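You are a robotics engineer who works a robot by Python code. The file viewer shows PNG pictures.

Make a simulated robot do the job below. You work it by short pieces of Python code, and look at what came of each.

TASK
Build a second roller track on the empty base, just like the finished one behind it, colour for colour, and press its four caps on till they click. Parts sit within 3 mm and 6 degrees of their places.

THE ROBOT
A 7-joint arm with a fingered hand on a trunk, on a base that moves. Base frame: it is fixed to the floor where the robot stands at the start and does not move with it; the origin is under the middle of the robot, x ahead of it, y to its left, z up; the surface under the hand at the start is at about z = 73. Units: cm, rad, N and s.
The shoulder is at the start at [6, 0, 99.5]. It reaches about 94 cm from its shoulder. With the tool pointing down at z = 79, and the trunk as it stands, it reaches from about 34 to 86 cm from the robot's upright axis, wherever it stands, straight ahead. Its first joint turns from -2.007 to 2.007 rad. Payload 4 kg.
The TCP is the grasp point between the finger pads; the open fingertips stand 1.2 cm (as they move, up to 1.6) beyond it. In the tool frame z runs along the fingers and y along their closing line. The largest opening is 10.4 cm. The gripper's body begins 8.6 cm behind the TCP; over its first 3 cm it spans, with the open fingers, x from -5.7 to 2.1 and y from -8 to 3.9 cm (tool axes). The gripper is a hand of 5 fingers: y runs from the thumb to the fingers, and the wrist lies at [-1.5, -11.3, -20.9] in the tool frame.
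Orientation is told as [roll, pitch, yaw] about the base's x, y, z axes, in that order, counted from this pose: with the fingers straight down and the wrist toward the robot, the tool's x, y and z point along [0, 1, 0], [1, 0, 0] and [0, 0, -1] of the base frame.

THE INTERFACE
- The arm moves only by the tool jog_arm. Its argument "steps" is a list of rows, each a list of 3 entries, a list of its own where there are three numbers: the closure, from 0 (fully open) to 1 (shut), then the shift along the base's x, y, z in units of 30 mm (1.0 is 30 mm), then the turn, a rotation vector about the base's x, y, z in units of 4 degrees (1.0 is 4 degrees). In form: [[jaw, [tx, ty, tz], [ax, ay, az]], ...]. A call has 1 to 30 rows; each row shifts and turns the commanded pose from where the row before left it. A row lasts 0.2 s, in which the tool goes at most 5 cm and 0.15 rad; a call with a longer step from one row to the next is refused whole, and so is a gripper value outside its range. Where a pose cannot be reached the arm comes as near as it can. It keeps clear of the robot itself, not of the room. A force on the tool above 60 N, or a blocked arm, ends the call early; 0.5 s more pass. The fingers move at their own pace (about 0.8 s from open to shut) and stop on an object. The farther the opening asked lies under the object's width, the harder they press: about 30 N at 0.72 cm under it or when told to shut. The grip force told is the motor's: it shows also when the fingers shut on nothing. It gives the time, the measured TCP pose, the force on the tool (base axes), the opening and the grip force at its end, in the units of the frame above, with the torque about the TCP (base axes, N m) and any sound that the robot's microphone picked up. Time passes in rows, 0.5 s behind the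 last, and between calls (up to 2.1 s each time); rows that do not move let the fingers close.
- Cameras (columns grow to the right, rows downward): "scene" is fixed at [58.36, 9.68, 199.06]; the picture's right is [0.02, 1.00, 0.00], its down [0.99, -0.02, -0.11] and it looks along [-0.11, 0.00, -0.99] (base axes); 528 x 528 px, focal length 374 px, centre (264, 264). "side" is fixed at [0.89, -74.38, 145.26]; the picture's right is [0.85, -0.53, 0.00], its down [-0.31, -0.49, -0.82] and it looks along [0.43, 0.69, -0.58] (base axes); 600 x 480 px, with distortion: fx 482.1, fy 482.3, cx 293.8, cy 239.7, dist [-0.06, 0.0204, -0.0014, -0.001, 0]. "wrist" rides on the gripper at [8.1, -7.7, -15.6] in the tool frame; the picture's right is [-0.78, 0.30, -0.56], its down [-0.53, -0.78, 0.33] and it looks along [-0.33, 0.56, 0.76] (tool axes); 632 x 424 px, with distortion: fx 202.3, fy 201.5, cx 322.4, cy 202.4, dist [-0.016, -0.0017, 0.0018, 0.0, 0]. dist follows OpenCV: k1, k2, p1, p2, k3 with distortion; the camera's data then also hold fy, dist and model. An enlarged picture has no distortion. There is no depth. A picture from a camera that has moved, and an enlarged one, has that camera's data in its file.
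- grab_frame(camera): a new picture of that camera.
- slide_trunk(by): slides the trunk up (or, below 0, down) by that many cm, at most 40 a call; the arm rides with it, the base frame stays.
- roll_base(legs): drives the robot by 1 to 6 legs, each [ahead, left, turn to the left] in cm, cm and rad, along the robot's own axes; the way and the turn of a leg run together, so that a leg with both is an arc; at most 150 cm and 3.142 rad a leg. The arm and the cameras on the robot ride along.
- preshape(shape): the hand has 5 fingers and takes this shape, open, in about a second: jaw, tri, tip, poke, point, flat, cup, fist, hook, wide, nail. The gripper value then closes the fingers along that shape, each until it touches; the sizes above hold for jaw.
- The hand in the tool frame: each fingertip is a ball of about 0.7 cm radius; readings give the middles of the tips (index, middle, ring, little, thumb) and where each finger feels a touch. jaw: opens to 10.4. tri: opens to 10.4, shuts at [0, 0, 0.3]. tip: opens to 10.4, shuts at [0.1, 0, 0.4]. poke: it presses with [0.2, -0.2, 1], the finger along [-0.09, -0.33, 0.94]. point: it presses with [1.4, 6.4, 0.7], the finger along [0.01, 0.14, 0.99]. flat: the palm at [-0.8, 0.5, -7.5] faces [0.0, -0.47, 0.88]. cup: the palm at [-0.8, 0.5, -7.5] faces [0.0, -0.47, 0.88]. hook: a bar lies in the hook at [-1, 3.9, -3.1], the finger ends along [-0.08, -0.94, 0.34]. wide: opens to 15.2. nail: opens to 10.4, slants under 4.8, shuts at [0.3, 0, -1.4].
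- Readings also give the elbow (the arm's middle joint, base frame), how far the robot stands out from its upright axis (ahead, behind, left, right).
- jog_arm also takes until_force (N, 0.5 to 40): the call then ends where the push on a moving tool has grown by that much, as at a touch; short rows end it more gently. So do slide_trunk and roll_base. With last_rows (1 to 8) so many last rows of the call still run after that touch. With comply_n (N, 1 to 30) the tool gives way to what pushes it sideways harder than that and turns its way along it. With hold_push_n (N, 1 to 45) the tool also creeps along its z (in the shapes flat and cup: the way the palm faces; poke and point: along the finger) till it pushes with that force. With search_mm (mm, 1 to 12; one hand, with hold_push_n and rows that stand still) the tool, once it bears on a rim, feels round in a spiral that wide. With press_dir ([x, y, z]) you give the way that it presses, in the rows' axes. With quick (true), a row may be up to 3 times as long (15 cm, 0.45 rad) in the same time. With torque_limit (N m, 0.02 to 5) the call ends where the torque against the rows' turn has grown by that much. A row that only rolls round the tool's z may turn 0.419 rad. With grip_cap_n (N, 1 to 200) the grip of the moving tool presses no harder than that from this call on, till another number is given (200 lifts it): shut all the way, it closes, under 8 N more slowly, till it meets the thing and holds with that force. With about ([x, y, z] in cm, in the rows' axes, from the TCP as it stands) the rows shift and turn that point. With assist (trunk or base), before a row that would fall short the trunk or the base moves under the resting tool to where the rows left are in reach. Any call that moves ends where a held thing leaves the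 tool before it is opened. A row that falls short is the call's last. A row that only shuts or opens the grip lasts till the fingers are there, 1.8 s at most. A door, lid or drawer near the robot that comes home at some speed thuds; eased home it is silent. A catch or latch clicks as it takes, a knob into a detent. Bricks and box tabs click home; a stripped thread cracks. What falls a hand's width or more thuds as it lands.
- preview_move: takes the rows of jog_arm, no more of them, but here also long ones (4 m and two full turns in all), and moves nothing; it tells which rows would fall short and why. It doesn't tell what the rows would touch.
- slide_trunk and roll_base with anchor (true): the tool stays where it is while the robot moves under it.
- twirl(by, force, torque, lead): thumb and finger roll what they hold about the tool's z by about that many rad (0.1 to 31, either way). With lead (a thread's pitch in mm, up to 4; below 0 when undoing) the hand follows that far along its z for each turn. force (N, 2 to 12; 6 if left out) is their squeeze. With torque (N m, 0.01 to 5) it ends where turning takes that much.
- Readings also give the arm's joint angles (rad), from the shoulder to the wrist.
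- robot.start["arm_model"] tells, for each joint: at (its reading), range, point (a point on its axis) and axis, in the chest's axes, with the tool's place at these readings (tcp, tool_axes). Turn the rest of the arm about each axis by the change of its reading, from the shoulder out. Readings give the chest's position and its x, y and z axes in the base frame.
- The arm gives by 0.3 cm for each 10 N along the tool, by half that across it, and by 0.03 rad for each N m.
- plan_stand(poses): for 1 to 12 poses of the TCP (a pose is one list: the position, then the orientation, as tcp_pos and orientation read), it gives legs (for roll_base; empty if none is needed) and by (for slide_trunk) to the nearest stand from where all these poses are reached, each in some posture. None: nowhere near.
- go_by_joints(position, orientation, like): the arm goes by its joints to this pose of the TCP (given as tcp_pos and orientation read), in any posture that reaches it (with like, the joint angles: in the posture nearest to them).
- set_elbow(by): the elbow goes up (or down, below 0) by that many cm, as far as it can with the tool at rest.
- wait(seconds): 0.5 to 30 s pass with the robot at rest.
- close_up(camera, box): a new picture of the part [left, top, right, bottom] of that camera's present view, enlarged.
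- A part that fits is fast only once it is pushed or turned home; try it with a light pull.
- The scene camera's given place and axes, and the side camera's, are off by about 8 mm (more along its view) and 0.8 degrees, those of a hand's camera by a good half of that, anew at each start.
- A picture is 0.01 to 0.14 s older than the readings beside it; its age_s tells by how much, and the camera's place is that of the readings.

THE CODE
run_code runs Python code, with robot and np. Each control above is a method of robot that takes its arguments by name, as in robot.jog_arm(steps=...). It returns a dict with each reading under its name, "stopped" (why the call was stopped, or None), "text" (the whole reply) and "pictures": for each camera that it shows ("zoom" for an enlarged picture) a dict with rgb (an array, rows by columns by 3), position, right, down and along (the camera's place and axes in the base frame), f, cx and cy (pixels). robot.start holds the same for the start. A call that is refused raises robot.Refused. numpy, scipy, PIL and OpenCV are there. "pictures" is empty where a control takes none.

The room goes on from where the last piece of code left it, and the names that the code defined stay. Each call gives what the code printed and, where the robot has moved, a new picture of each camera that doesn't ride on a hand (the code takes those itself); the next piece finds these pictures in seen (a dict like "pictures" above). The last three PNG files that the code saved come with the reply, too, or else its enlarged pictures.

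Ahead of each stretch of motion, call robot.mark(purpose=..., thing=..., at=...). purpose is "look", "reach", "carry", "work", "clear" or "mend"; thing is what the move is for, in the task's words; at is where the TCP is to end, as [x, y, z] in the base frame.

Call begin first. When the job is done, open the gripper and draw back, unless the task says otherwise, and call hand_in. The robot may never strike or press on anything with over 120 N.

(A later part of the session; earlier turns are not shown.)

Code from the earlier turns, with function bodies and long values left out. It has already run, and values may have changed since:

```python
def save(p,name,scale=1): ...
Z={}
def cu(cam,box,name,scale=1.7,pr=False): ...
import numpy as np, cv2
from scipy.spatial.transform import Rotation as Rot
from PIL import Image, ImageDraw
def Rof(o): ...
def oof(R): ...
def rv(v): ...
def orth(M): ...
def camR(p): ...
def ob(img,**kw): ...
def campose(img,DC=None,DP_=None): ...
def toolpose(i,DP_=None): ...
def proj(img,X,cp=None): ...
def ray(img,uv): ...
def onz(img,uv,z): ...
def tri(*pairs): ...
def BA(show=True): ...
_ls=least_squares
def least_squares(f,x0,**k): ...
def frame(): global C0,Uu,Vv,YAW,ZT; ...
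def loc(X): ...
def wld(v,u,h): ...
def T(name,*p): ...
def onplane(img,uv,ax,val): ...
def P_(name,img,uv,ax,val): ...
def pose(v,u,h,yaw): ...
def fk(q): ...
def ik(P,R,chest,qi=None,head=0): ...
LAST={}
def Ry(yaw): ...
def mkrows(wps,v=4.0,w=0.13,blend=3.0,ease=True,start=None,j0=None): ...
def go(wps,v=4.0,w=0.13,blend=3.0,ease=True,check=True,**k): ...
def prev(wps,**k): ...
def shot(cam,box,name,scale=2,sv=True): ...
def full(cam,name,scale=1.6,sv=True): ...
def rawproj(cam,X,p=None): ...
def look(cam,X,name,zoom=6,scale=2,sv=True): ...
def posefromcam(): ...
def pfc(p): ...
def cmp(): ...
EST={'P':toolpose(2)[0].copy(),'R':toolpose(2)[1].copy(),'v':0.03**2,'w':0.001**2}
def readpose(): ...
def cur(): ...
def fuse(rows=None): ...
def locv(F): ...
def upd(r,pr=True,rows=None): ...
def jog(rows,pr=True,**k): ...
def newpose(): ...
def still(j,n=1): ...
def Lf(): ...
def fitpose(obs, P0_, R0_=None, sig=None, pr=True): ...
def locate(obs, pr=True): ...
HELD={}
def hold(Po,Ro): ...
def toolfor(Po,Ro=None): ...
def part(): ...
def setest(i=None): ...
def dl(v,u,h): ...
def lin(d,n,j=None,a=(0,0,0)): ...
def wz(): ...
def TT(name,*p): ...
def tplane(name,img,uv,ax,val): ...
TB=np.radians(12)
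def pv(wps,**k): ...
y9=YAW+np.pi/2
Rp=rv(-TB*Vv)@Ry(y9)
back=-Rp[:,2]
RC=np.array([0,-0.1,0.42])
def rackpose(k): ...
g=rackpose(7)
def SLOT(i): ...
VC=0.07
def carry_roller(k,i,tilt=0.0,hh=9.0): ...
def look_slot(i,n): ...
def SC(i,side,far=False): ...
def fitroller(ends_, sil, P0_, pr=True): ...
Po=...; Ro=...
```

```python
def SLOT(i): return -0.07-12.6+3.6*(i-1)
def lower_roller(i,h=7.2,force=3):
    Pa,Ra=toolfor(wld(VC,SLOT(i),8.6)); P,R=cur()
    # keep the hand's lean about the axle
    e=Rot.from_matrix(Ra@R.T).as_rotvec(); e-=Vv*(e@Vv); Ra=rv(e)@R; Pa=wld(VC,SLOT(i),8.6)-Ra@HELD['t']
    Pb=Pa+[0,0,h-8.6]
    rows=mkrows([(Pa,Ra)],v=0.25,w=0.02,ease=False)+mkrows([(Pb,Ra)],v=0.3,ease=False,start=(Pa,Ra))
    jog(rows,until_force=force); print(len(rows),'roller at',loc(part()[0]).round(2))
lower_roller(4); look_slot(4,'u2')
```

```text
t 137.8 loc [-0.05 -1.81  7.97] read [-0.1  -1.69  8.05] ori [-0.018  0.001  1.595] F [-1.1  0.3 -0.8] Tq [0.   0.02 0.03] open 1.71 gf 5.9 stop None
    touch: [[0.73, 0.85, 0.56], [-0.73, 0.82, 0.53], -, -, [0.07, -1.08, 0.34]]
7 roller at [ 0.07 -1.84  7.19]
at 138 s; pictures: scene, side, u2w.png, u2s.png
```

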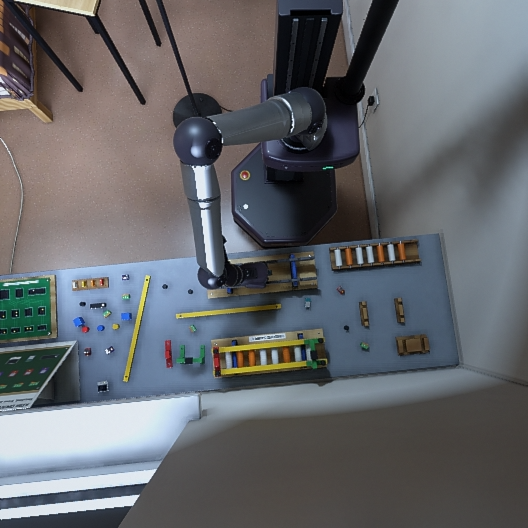

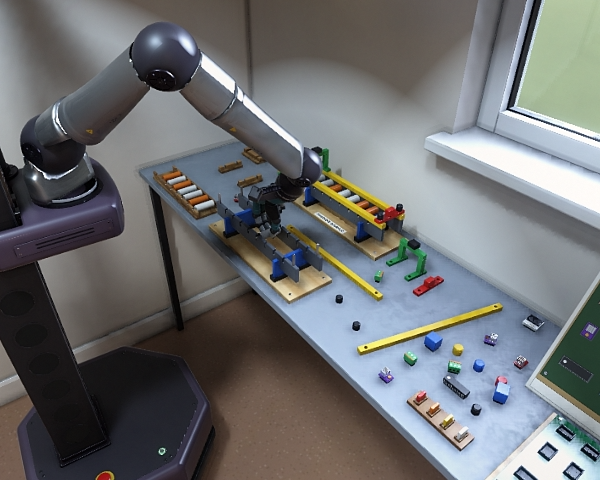

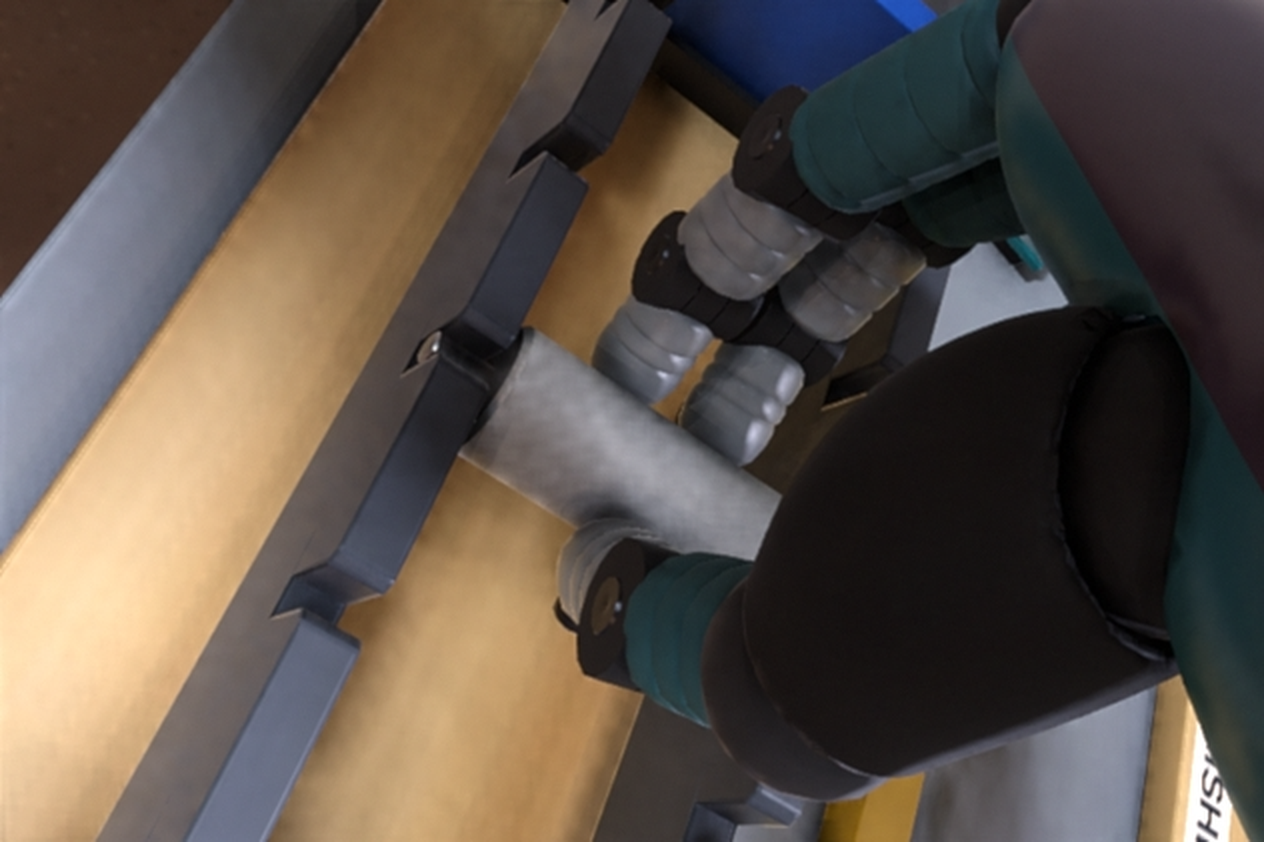

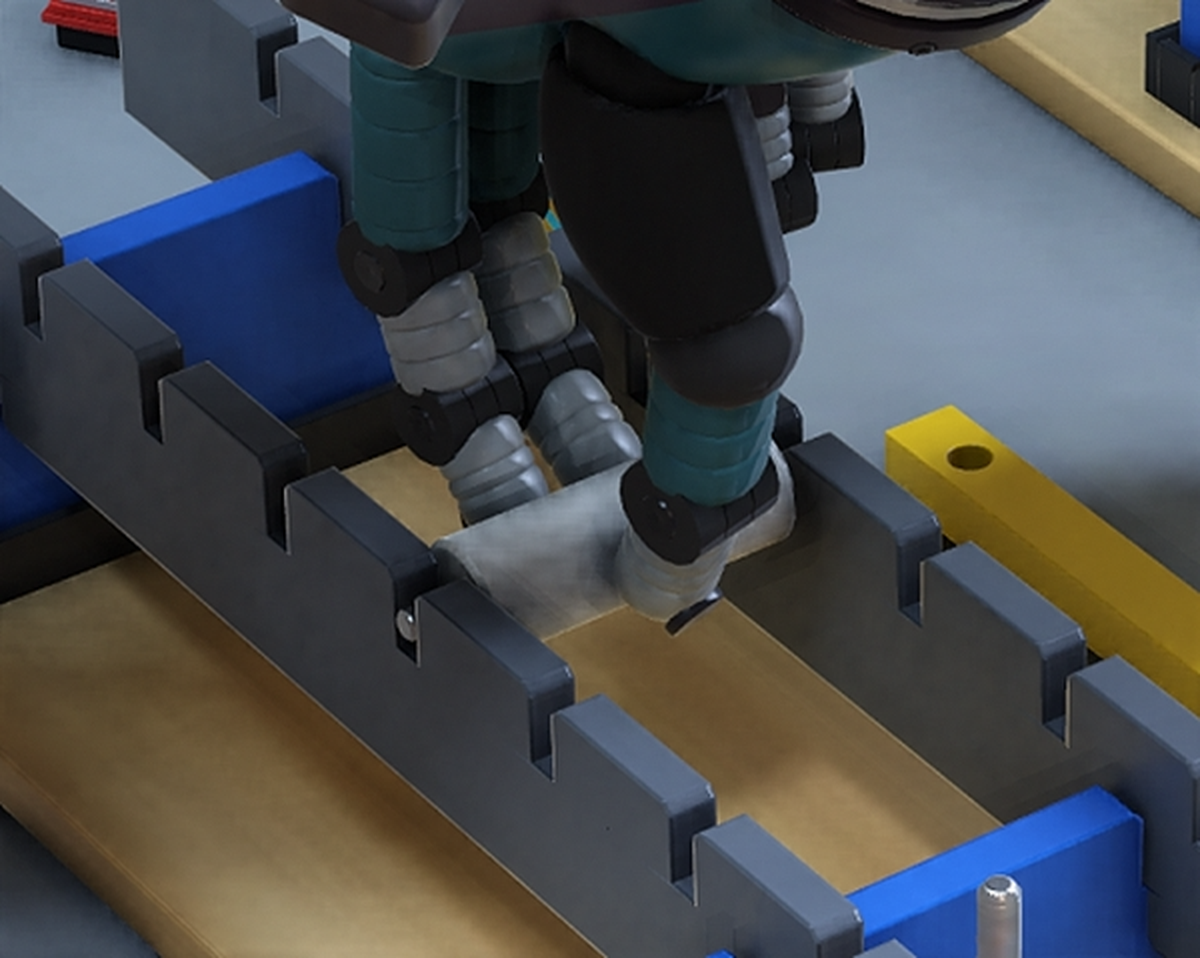

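```python
_pfc0=posefromcam; _rp0=readpose
def fuse(rows=None):
    Pr,Rr=readpose(); Pc,Rc=posefromcam()
    Pm=(Pr+Pc)/2+Rr@[0,0.05,0.04]+0.035*Uu; Rm=rv(0.5*Rot.from_matrix(Rr@Rc.T).as_rotvec())@Rc
    if rows is None: EST.update(P=Pm,R=Rm,v=0.06**2,w=0.0015**2); return
    P,R=cur(); L=0; A=0
    for j,t,a in rows:
        P=P+3*np.array(t); R=rv(np.radians(4)*np.array(a))@R; L+=3*np.linalg.norm(t); A+=np.radians(4)*np.linalg.norm(a)
    v=EST['v']+min(0.18,0.02+0.005*L+0.05*A)**2; w=EST['w']+min(0.004,0.0005+0.0002*L+0.004*A)**2
    d=Pm-P; e=Rot.from_matrix(Rm@R.T).as_rotvec()
    if np.abs(d).max()>0.3 or np.abs(e).max()>0.012:
        print('    (off the commanded pose by',locv(d).round(2),e.round(3),')'); EST.update(P=Pm,R=Rm,v=0.06**2,w=0.0015**2); return
    k=v/(v+0.07**2); kw=w/(w+0.0015**2)
    EST.update(P=P+k*d,R=rv(kw*e)@R,v=v*(1-k),w=w*(1-kw))
RC=np.array([0,-0.1,0.3])
def cname(k): return ('white' if k in (0,2,3,5,7) else 'orange')+' roller'
def release_and_reach(kprev,k,jo=0.77):
    P,R=cur(); g=rackpose(k)
    robot.mark(purpose='clear',thing=cname(kprev),at=(P+[0,0,3]).tolist())
    jog(still(jo,1)+lin([0,0,0.8],1,jo)+lin([0,0,2.0],1,jo),pr=False)
    robot.mark(purpose='reach',thing=cname(k),at=g.tolist())
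    P,R=cur(); l=loc(P); gu=loc(g)[1]
    wps=[(wld(l[0],l[1]+0.5,15.0),R,0.75),(wld(-2.2,min(gu,24),15.0),rv(0.5*Rot.from_matrix(Rp@R.T).as_rotvec())@R,0.75),(g+back*8.5,Rp,0.75),(g+back*2.6,Rp,0.75)]
    kw=dict(v=4.0,blend=[2.5,6,3])
    assert pv(wps,**kw); go(wps,**kw)
def grip_roller(k):
    g=rackpose(k)
    go([(g+back*1.7,Rp),(g,Rp)],v=0.5,blend=0.3,ease=False,until_force=4)
    assert LAST['stopped'] is None
    jog(still(1.0,1),grip_cap_n=6); print(LAST['fingertips'])
    assert 1.3<LAST['opening']<2.2
release_and_reach(7,6)
look('wrist',wld(-3,47,3),'v1',3.3); look('side',wld(0,-2,7),'v2',6)
```

```text
18 every row is in reach
t 144.4 loc [-2.98 48.83  4.96] read [-3.   48.73  5.13] ori [-0.005  0.206  1.575] F [0.8 0.3 0.7] Tq [-0.03  0.03  0.  ] open 2.73 gf 0.0 stop None
at 144 s; pictures: scene, side, v1.png, v2.png
```

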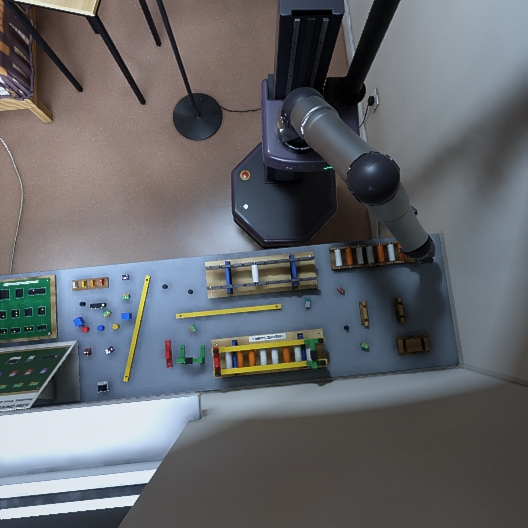

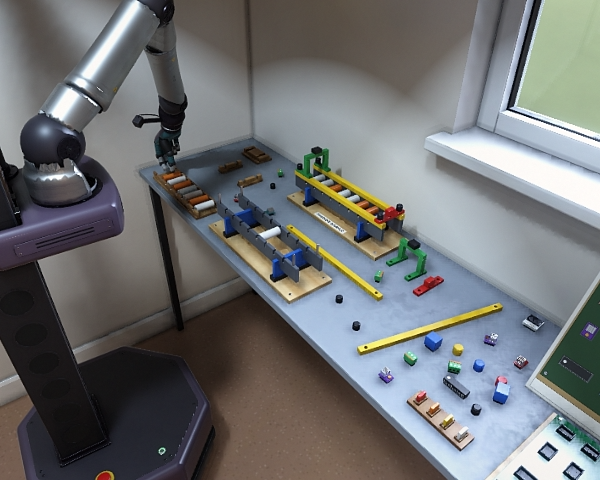

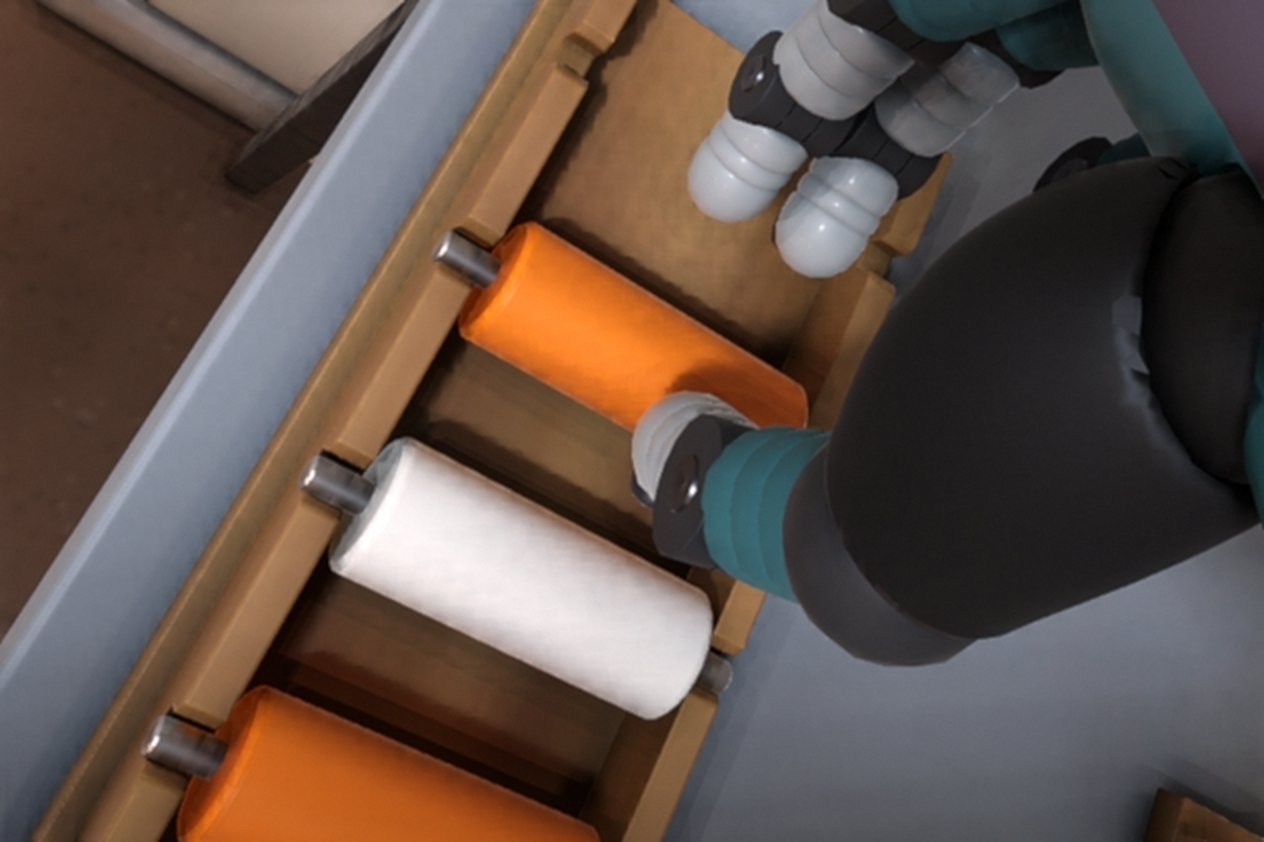

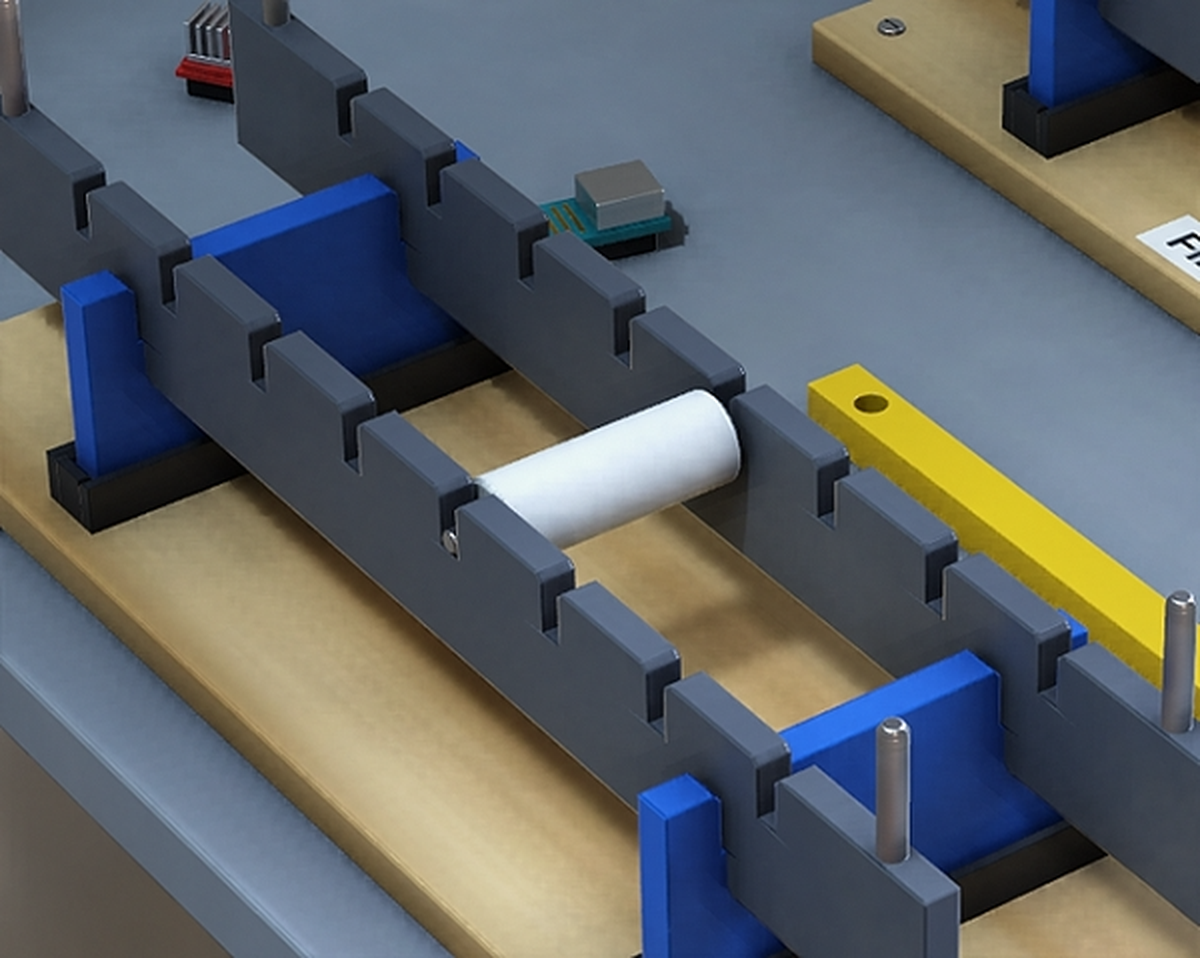

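```python
def AN(k): return wld(-6.66,26.38+3.6*k,2.07)
locate([('v1',AN(6),(442,247)),('v1',AN(5),(311,474)),('v1',AN(4),(154,738))])
grip_roller(6)
def carry_roller(k,i,tilt=0.0,hh=9.1):
    P,R=cur(); hold(wld(-3.0,26.38+3.6*k,2.0),rv(-TB*Vv)@Lf())
    Pt,Rt=toolfor(wld(VC,SLOT(i)+0.15,hh),rv(-np.radians(tilt)*Vv)@Lf())
    robot.mark(purpose='carry',thing=cname(k),at=(Pt-[0,0,1.5]).tolist())
    l=loc(P); ut=loc(Pt)[1]
    u2=min(l[1]-2,27)
    wps=[(P+[0,0,4.5],R),(wld(-1.5,u2,15.2),rv(0.5*Rot.from_matrix(Rt@R.T).as_rotvec())@R),(Pt+dl(0,0.3,5.4),Rt),(Pt,Rt)]
    kw=dict(v=3.8,blend=[2.5,5,3.0])
    assert pv(wps,**kw); go(wps,**kw); print(LAST['fingertips'],LAST['joint angles'])
carry_roller(6,3); look_slot(3,'v3'); look('scene',wld(0,-4,10),'v3c')
```

```text
hand [-3.01 48.88  4.93] moved [-0.03  0.05 -0.04] [ 0.0002 -0.     -0.0002] res [ 1.  1. -1. -0.  0. -1.]
t 146.1 loc [-2.98 48.14  2.38] read [-2.91 48.08  2.5 ] ori [-0.     0.213  1.569] F [0.2 1.7 2.2] Tq [ 0.03  0.03 -0.01] open 2.73 gf 0.1 stop None
    touch: [[0.42, 2.11, 1.2], -, -, -, [0.41, -2.93, 0.6]]
t 147.5 loc [-2.99 48.12  2.36] read [-3.08 47.96  2.34] ori [-0.     0.214  1.568] F [ 0.2  0.3 -0.8] Tq [-0.   -0.01 -0.03] open 1.72 gf 6.4 stop None
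    mean force: [0.1, 0.99, 0.7] | touch: [[0.83, 0.91, 0.28], [-0.83, 0.88, 0.3], -, -, [-0.04, -1.07, 0.29]]
[[0.84, 1.41, 0.37], [-0.71, 1.47, 0.47], [-2.51, -0.73, -6.12], [-3.6, -0.88, -6.73], [0.03, -1.56, 0.33]]
in tool [ 0.01 -0.06  0.38]
20 every row is in reach
t 152.7 loc [ 0.06 -5.36  9.44] read [-0.01 -5.46  9.57] ori [0.004 0.005 1.567] F [ 0.2 -0.3  0.3] Tq [ 0.02 -0.02  0.  ] open 1.65 gf 5.9 stop None
    touch: [[0.8, 0.98, 0.26], [-0.81, 0.9, 0.35], -, -, [0.0, -1.11, 0.28]]
[[0.84, 1.41, 0.37], [-0.86, 1.34, 0.33], [-2.52, -0.44, -6.6], [-3.72, -0.49, -7.08], [-0.03, -1.68, 0.27]] [1.007, 1.004, 0.616, 1.517, 0.005, 1.119, -2.176]
at 153 s; pictures: scene, side, v3w.png, v3s.png, v3c.png
```

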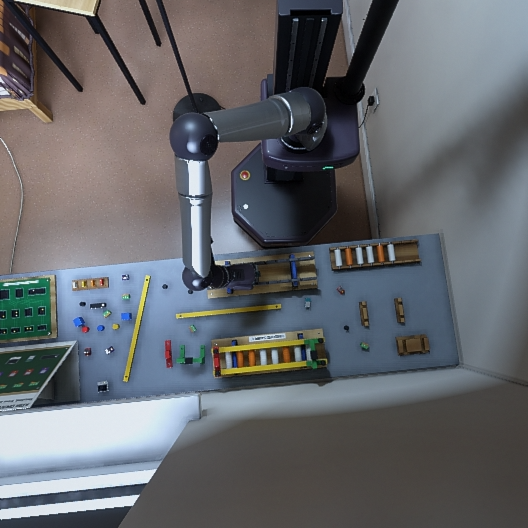

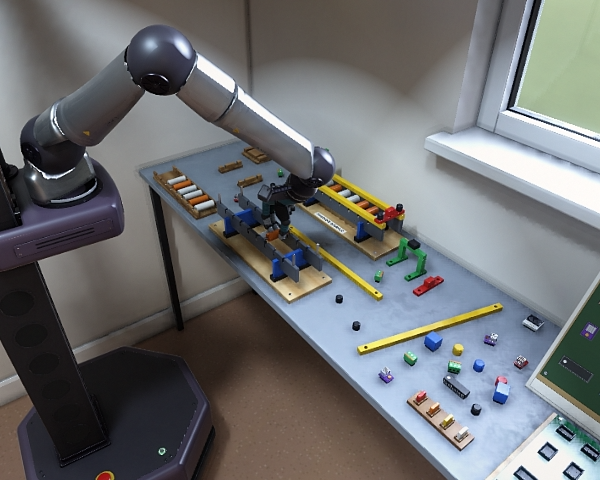

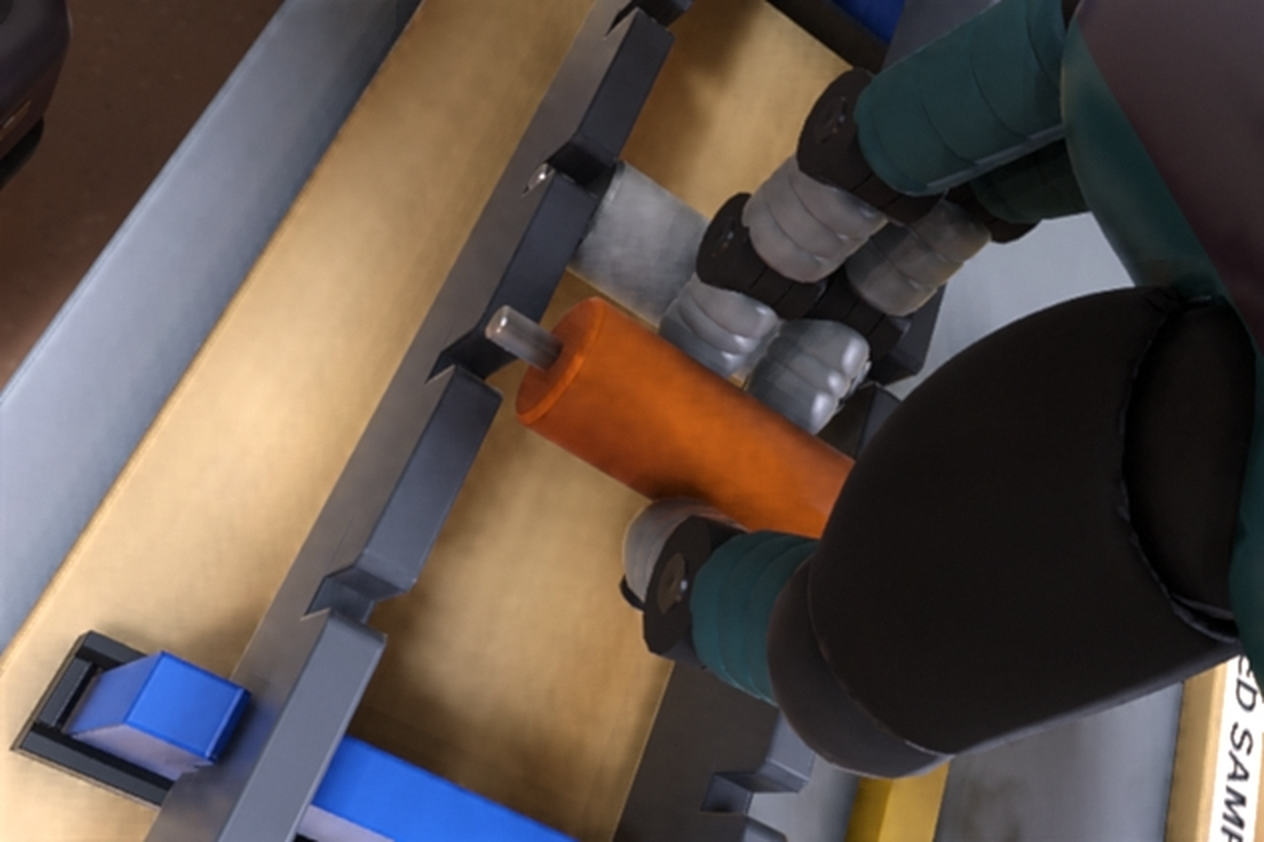

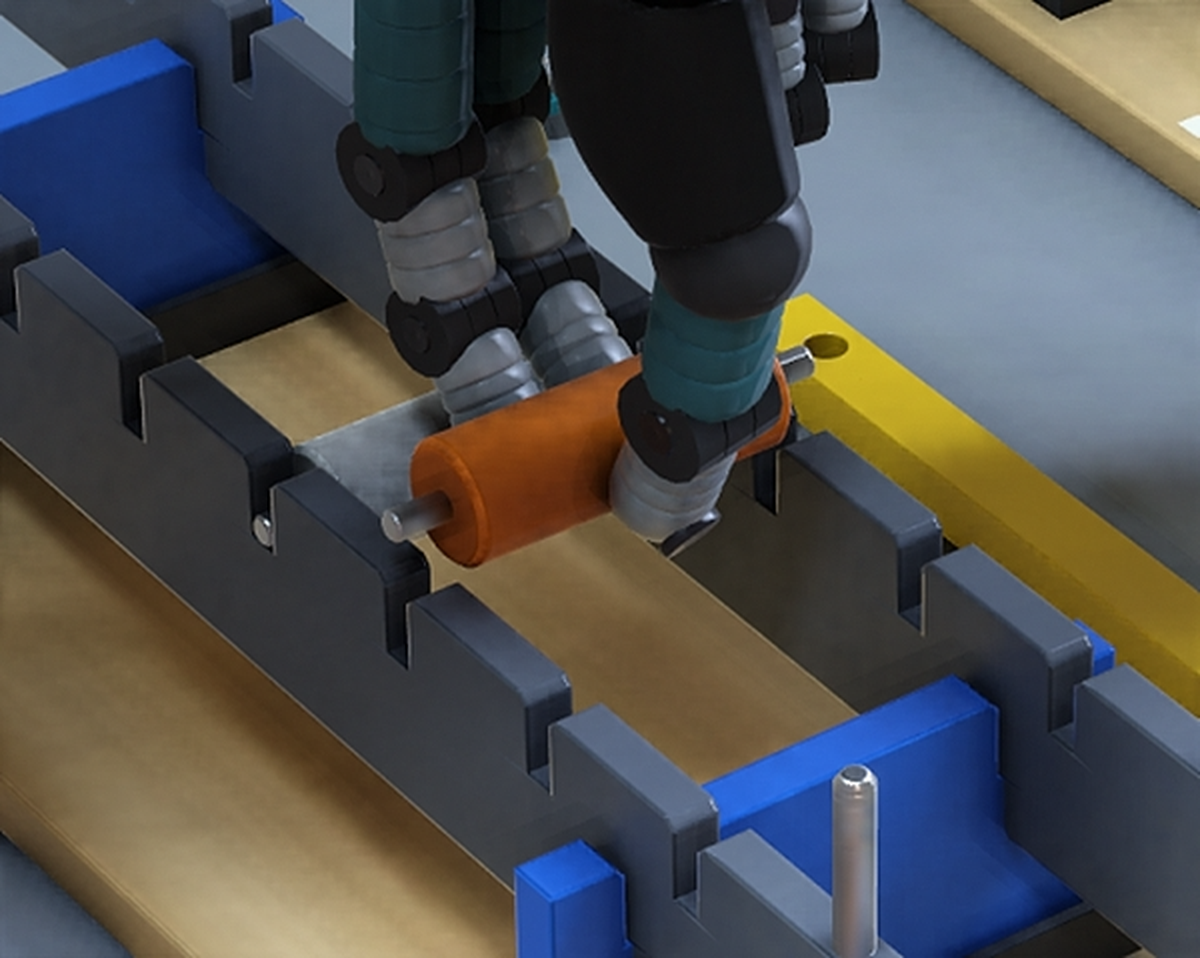

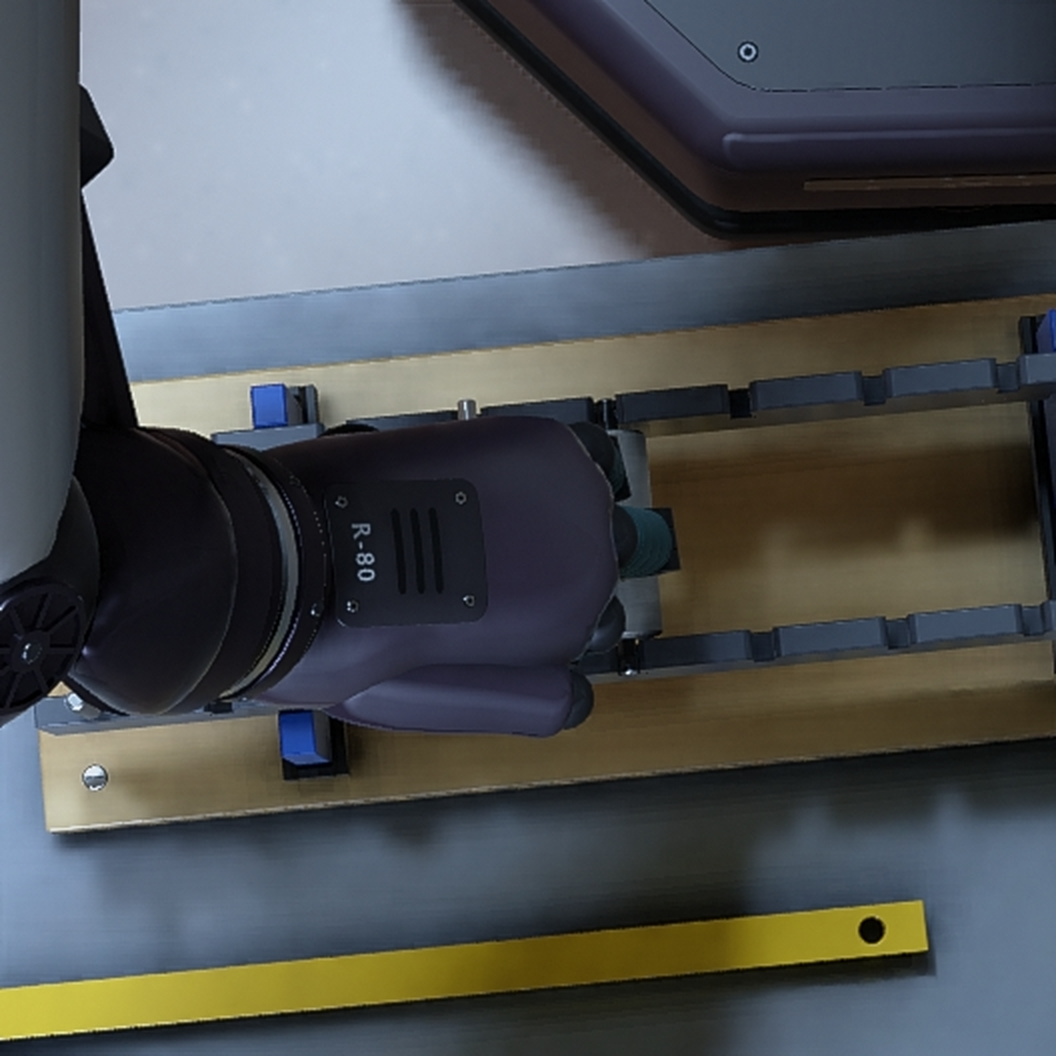

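```python
locate([('v3c','T1',(351,606)),('v3c','T2',(341,501)),('v3c','T3',(469,600)),('v3c','T4',(460,497)),('v3w',SC(3,-1),(426,382)),('v3w',SC(2,-1),(304,616)),('v3w',SC(2,1),(324,578)),('v3w','kRa',(11,747))])
Po,Ro=fitroller([('v3w',-1,(497,322)),('v3s',-1,(393,526)),('v3c',-1,(466,401)),('v3s',1,(805,360))],[('v3w',(640,321)),('v3w',(845,454)),('v3w',(540,435)),('v3w',(645,495)),('v3s',(520,401)),('v3s',(560,533)),('v3s',(630,359))],wld(0,-5.4,9.1))
hold(Po,Ro)
lower_roller(3,7.6); look_slot(3,'v4')
```

```text
hand [ 0.04 -5.37  9.46] moved [-0.02 -0.01  0.02] [ 0.0008 -0.0007 -0.0001] res [ 2. -0.  0.  0.  0.  0.  0.  1. -1.  2. -1.  1.  2. -4.  1.  0.]
roller [ 0.06 -5.4   9.07] yaw,pitch [0.3 0.9] sd [0.03 0.03 0.04] [0.6 0.7] res [ 0.5  0.1 -0.6  0.1  0.4  0.4 -0.2  0.4  0.8  0.  -0.  -0.3 -0.2 -0.  -0.7]
in tool [-0.02 -0.03  0.39]
t 154.3 loc [ 0.08 -5.42  8.03] read [ 0.17 -5.49  8.23] ori [-0.01   0.004  1.561] F [-0.3  0.1  1.6] Tq [ 0.03 -0.02  0.03] open 1.65 gf 5.7 stop None
    touch: [[0.78, 0.93, 0.34], [-0.8, 0.96, 0.31], -, -, [0.03, -1.15, 0.27]]
6 roller at [ 0.1  -5.46  7.64]
at 154 s; pictures: scene, side, v4w.png, v4s.png
```

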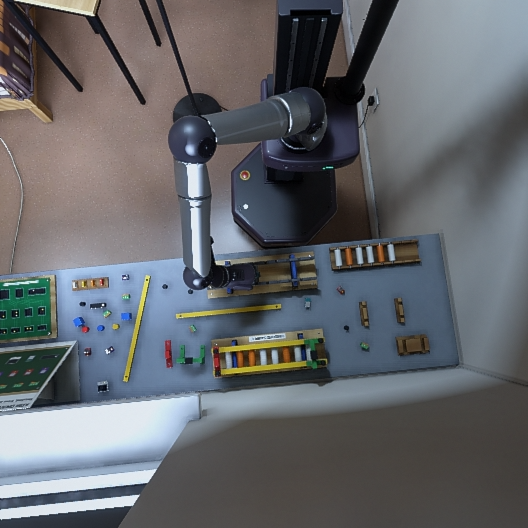

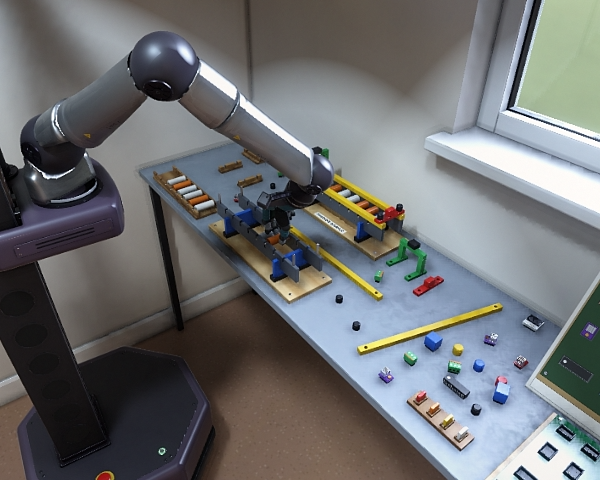

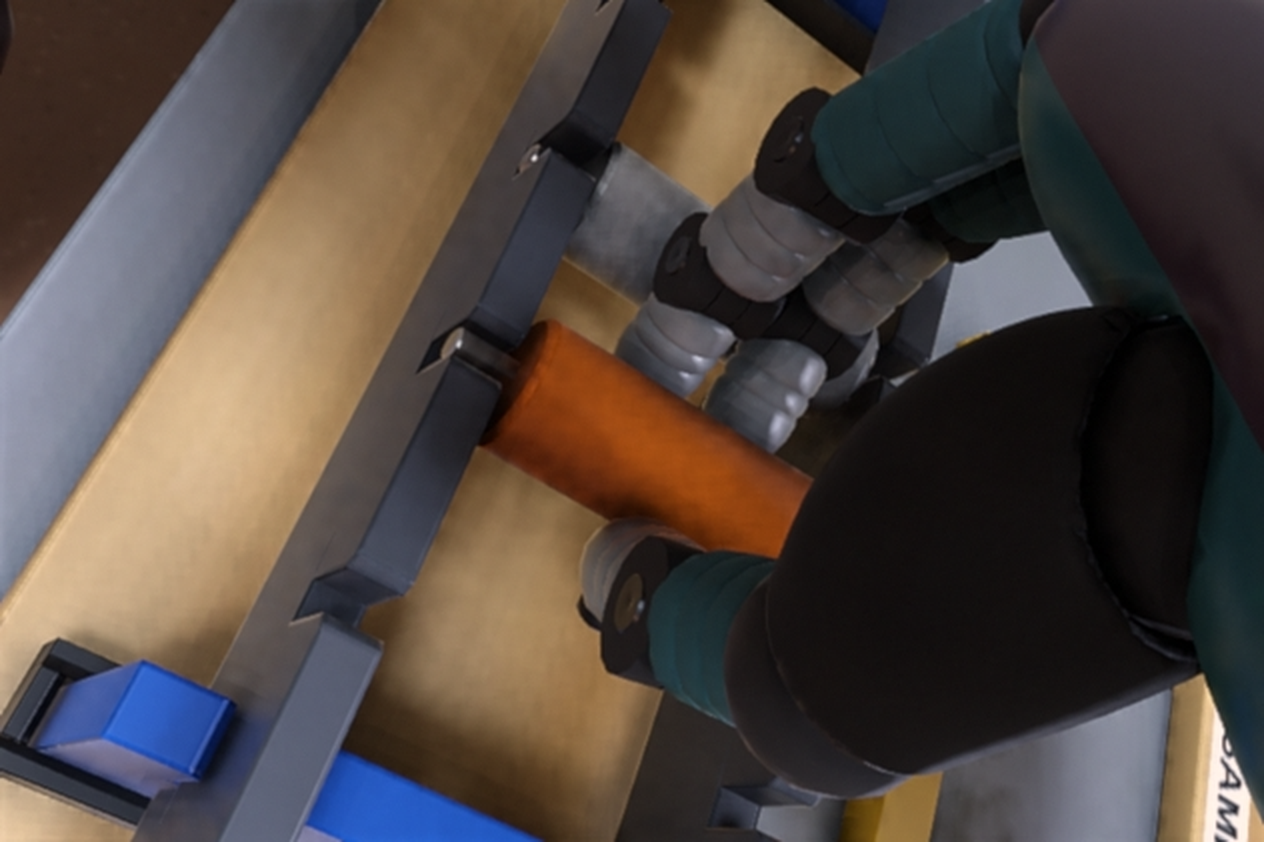

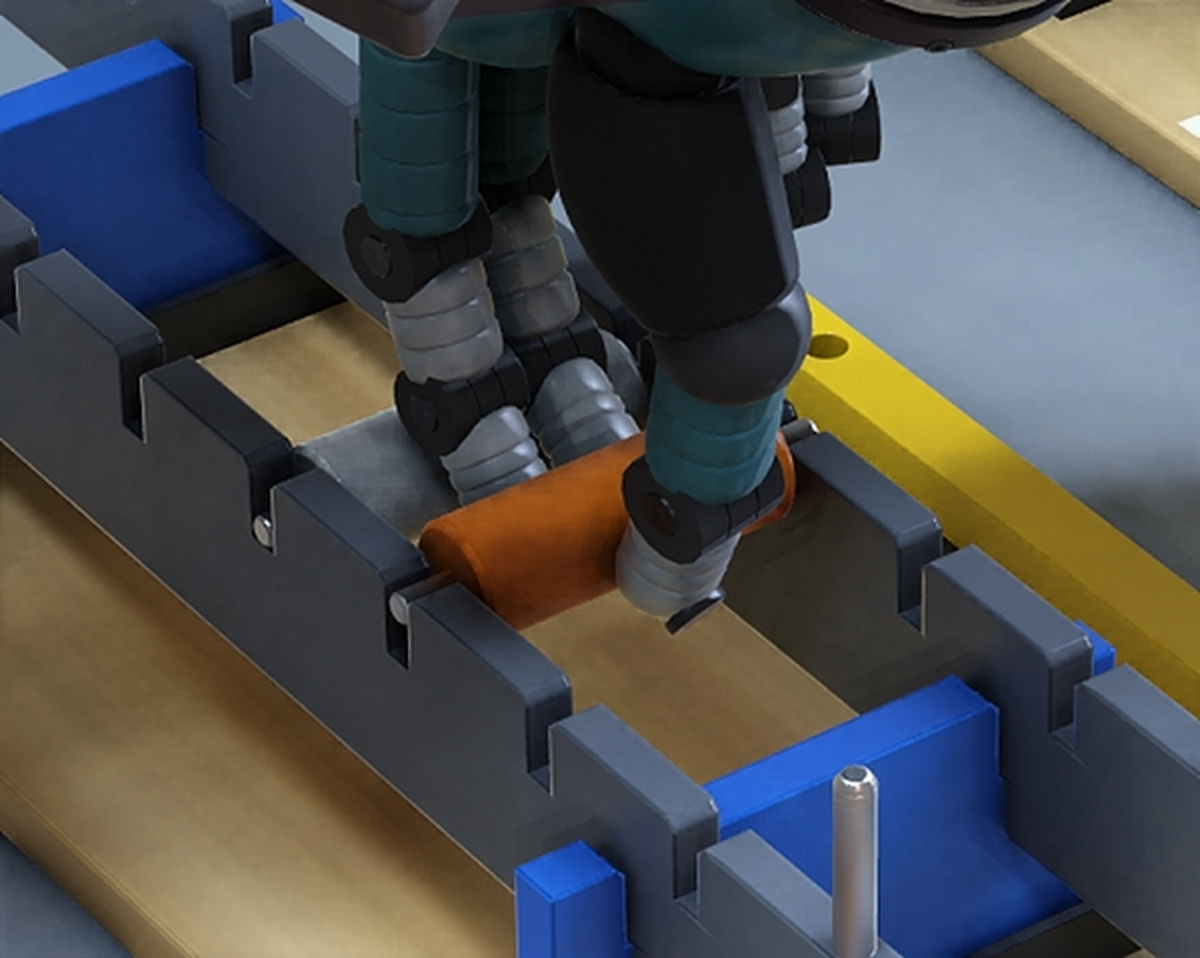

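```python
P_('far end','v4s',(809,430),0,3.78); P_('near end','v4s',(399,607),0,-3.58)
P_('far end','v4s',(809,430),1,SLOT(3))
look('side',wld(3.3,SLOT(3),8),'v5',16); look('scene',wld(0,-4,10),'v6')
```

```text
far end [ 3.78 -5.44  7.78]
near end [-3.58 -5.48  7.71]
far end [ 3.76 -5.47  7.81]
at 154 s; pictures: v5.png, v6.png
```

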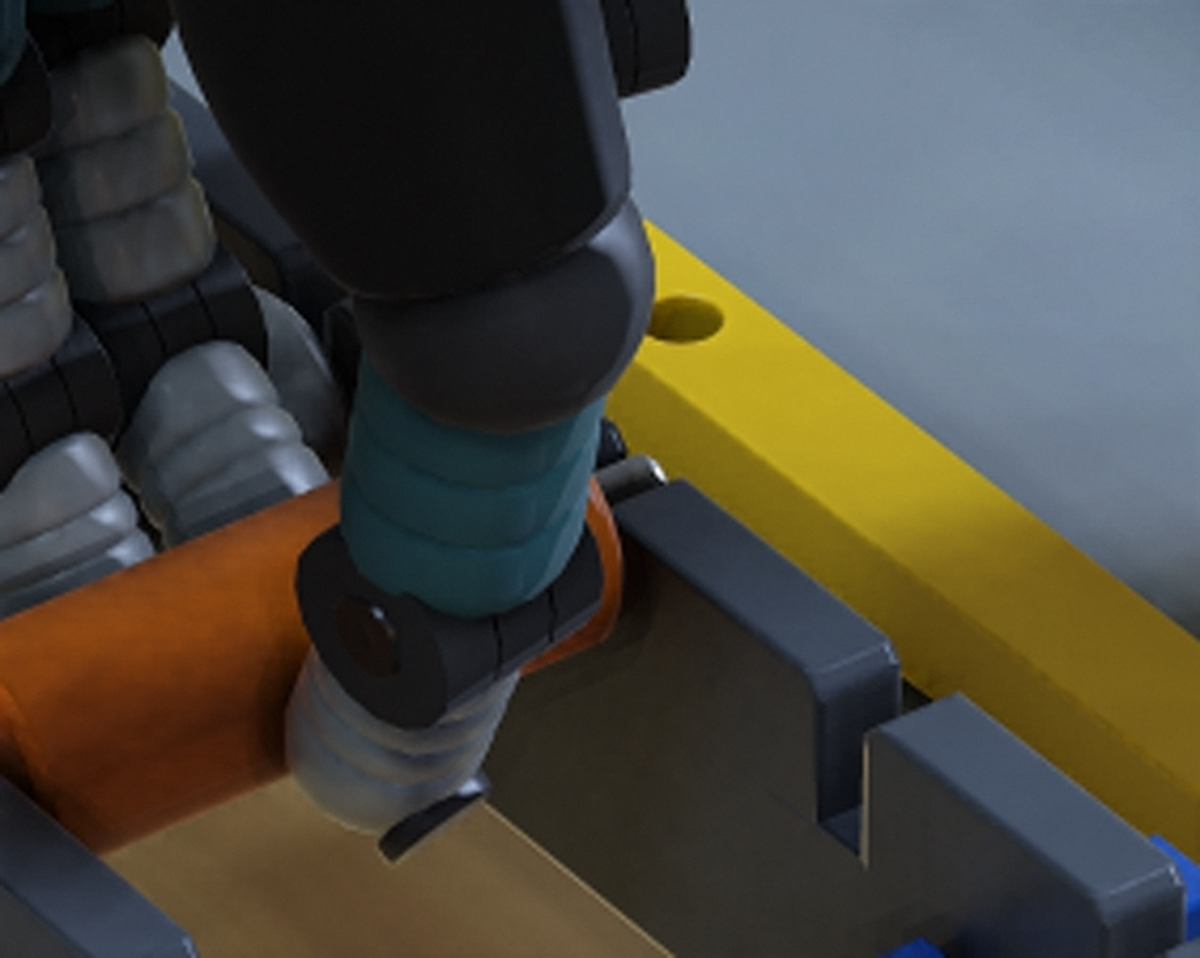

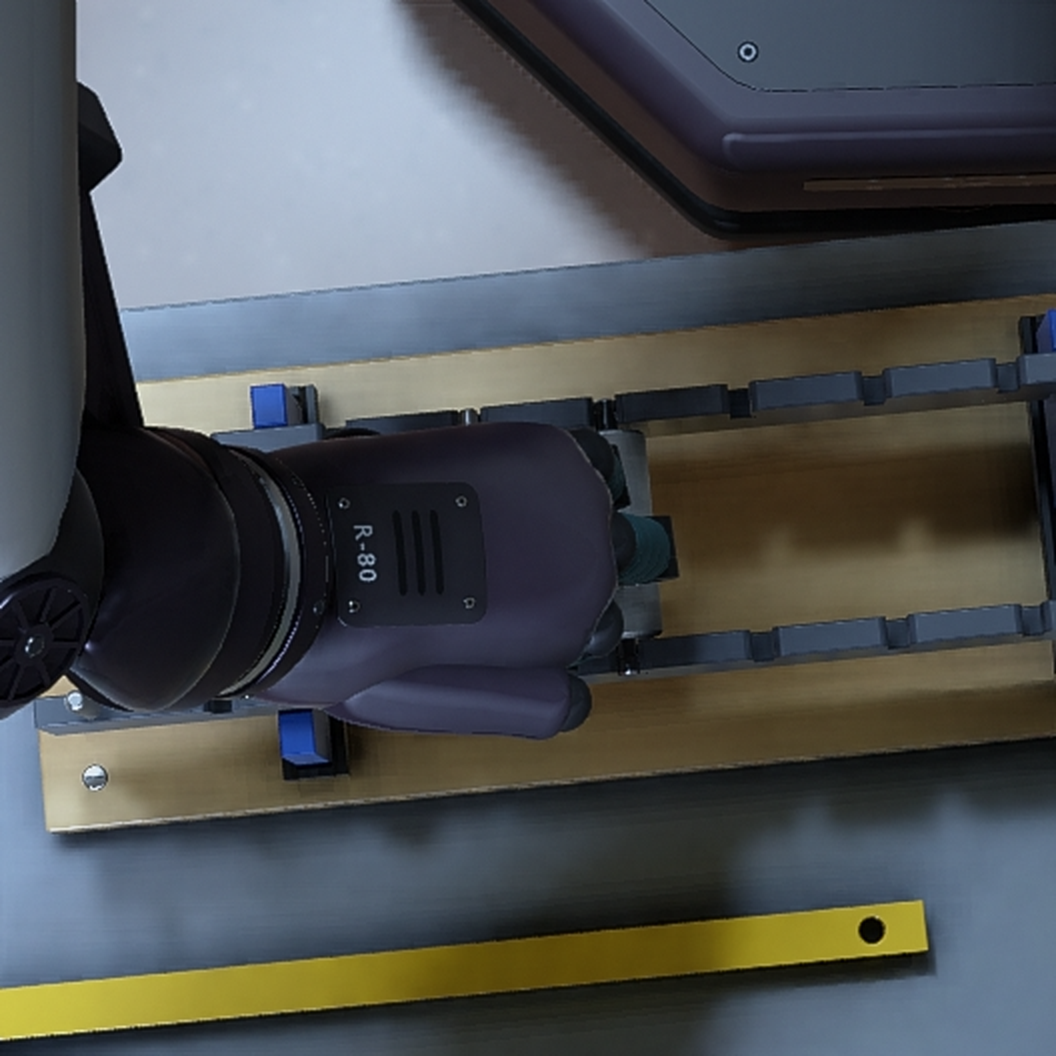

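```python
RC=np.array([0,-0.08,0.36])
def cycle(kprev,k,i,n,tilt=0.0):
    release_and_reach(kprev,k,0.78)
    look('side',wld(0,0,7),n+'p',5,1.2)
    grip_roller(k); carry_roller(k,i,tilt); look_slot(i,n); look('scene',wld(0,SLOT(i),10),n+'c',sv=False)
    # scene crop beside the earlier side view
    a=Image.fromarray(Z[n+'c']['rgb']).resize((1056,1056),Image.LANCZOS).crop((0,0,1056,800)); b=Image.fromarray(Z[n+'p']['rgb'])
    im=Image.new('RGB',(1656,800)); im.paste(a,(0,0)); im.paste(b,(1056,0)); im.save(n+'c.png')
cycle(6,5,5,'w1')
```

```text
18 every row is in reach
t 160.8 loc [-3.02 45.13  4.96] read [-3.06 45.    5.01] ori [-0.002  0.209  1.571] F [-0.4 -1.  -0.2] Tq [ 0.03 -0.    0.01] open 2.56 gf 0.0 stop None
t 162.7 loc [-2.93 44.53  2.47] read [-2.94 44.47  2.61] ori [-0.001  0.21   1.571] F [-0.5  0.3  0.5] Tq [-0.05  0.   -0.02] open 2.56 gf 0.1 stop None
    touch: [-, -, -, -, [0.28, -2.96, 0.43]]
t 163.9 loc [-2.93 44.53  2.49] read [-2.98 44.48  2.63] ori [-0.002  0.21   1.571] F [-0.4  1.2  0. ] Tq [0.02 0.02 0.04] open 1.42 gf 5.7 stop None
    mean force: [-0.37, 0.68, 0.06] | touch: [[0.78, 0.92, 0.44], [-0.85, 0.9, 0.48], -, -, [0.03, -1.1, 0.46]]
[[0.79, 1.47, 0.4], [-0.89, 1.5, 0.34], [-2.39, -0.74, -6.09], [-3.61, -0.77, -6.52], [-0.11, -1.61, 0.31]]
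in tool [ 0.07 -0.04  0.51]
17 every row is in reach
t 165.4 loc [-2.61 41.21  8.38] read [-2.67 41.22  8.44] ori [-0.     0.193  1.57 ] F [-0.3  0.8 -0.1] Tq [-0.03  0.01 -0.03] open 0.14 gf 0.2 stop stopped in row 5: the held thing left the tool; the commanded pose is now the measured one
    stopped in row 5: the held thing left the tool; the commanded pose is now the measured one
[[0.79, 0.9, 0.39], [-0.85, 0.54, 0.5], [-2.55, -0.74, -5.64], [-3.57, -0.83, -6.23], [0.01, -0.89, 0.31]] [-0.119, 0.812, 0.541, 1.859, 0.093, 0.36, -1.251]
at 165 s; pictures: scene, side, w1w.png, w1s.png, w1c.png
```

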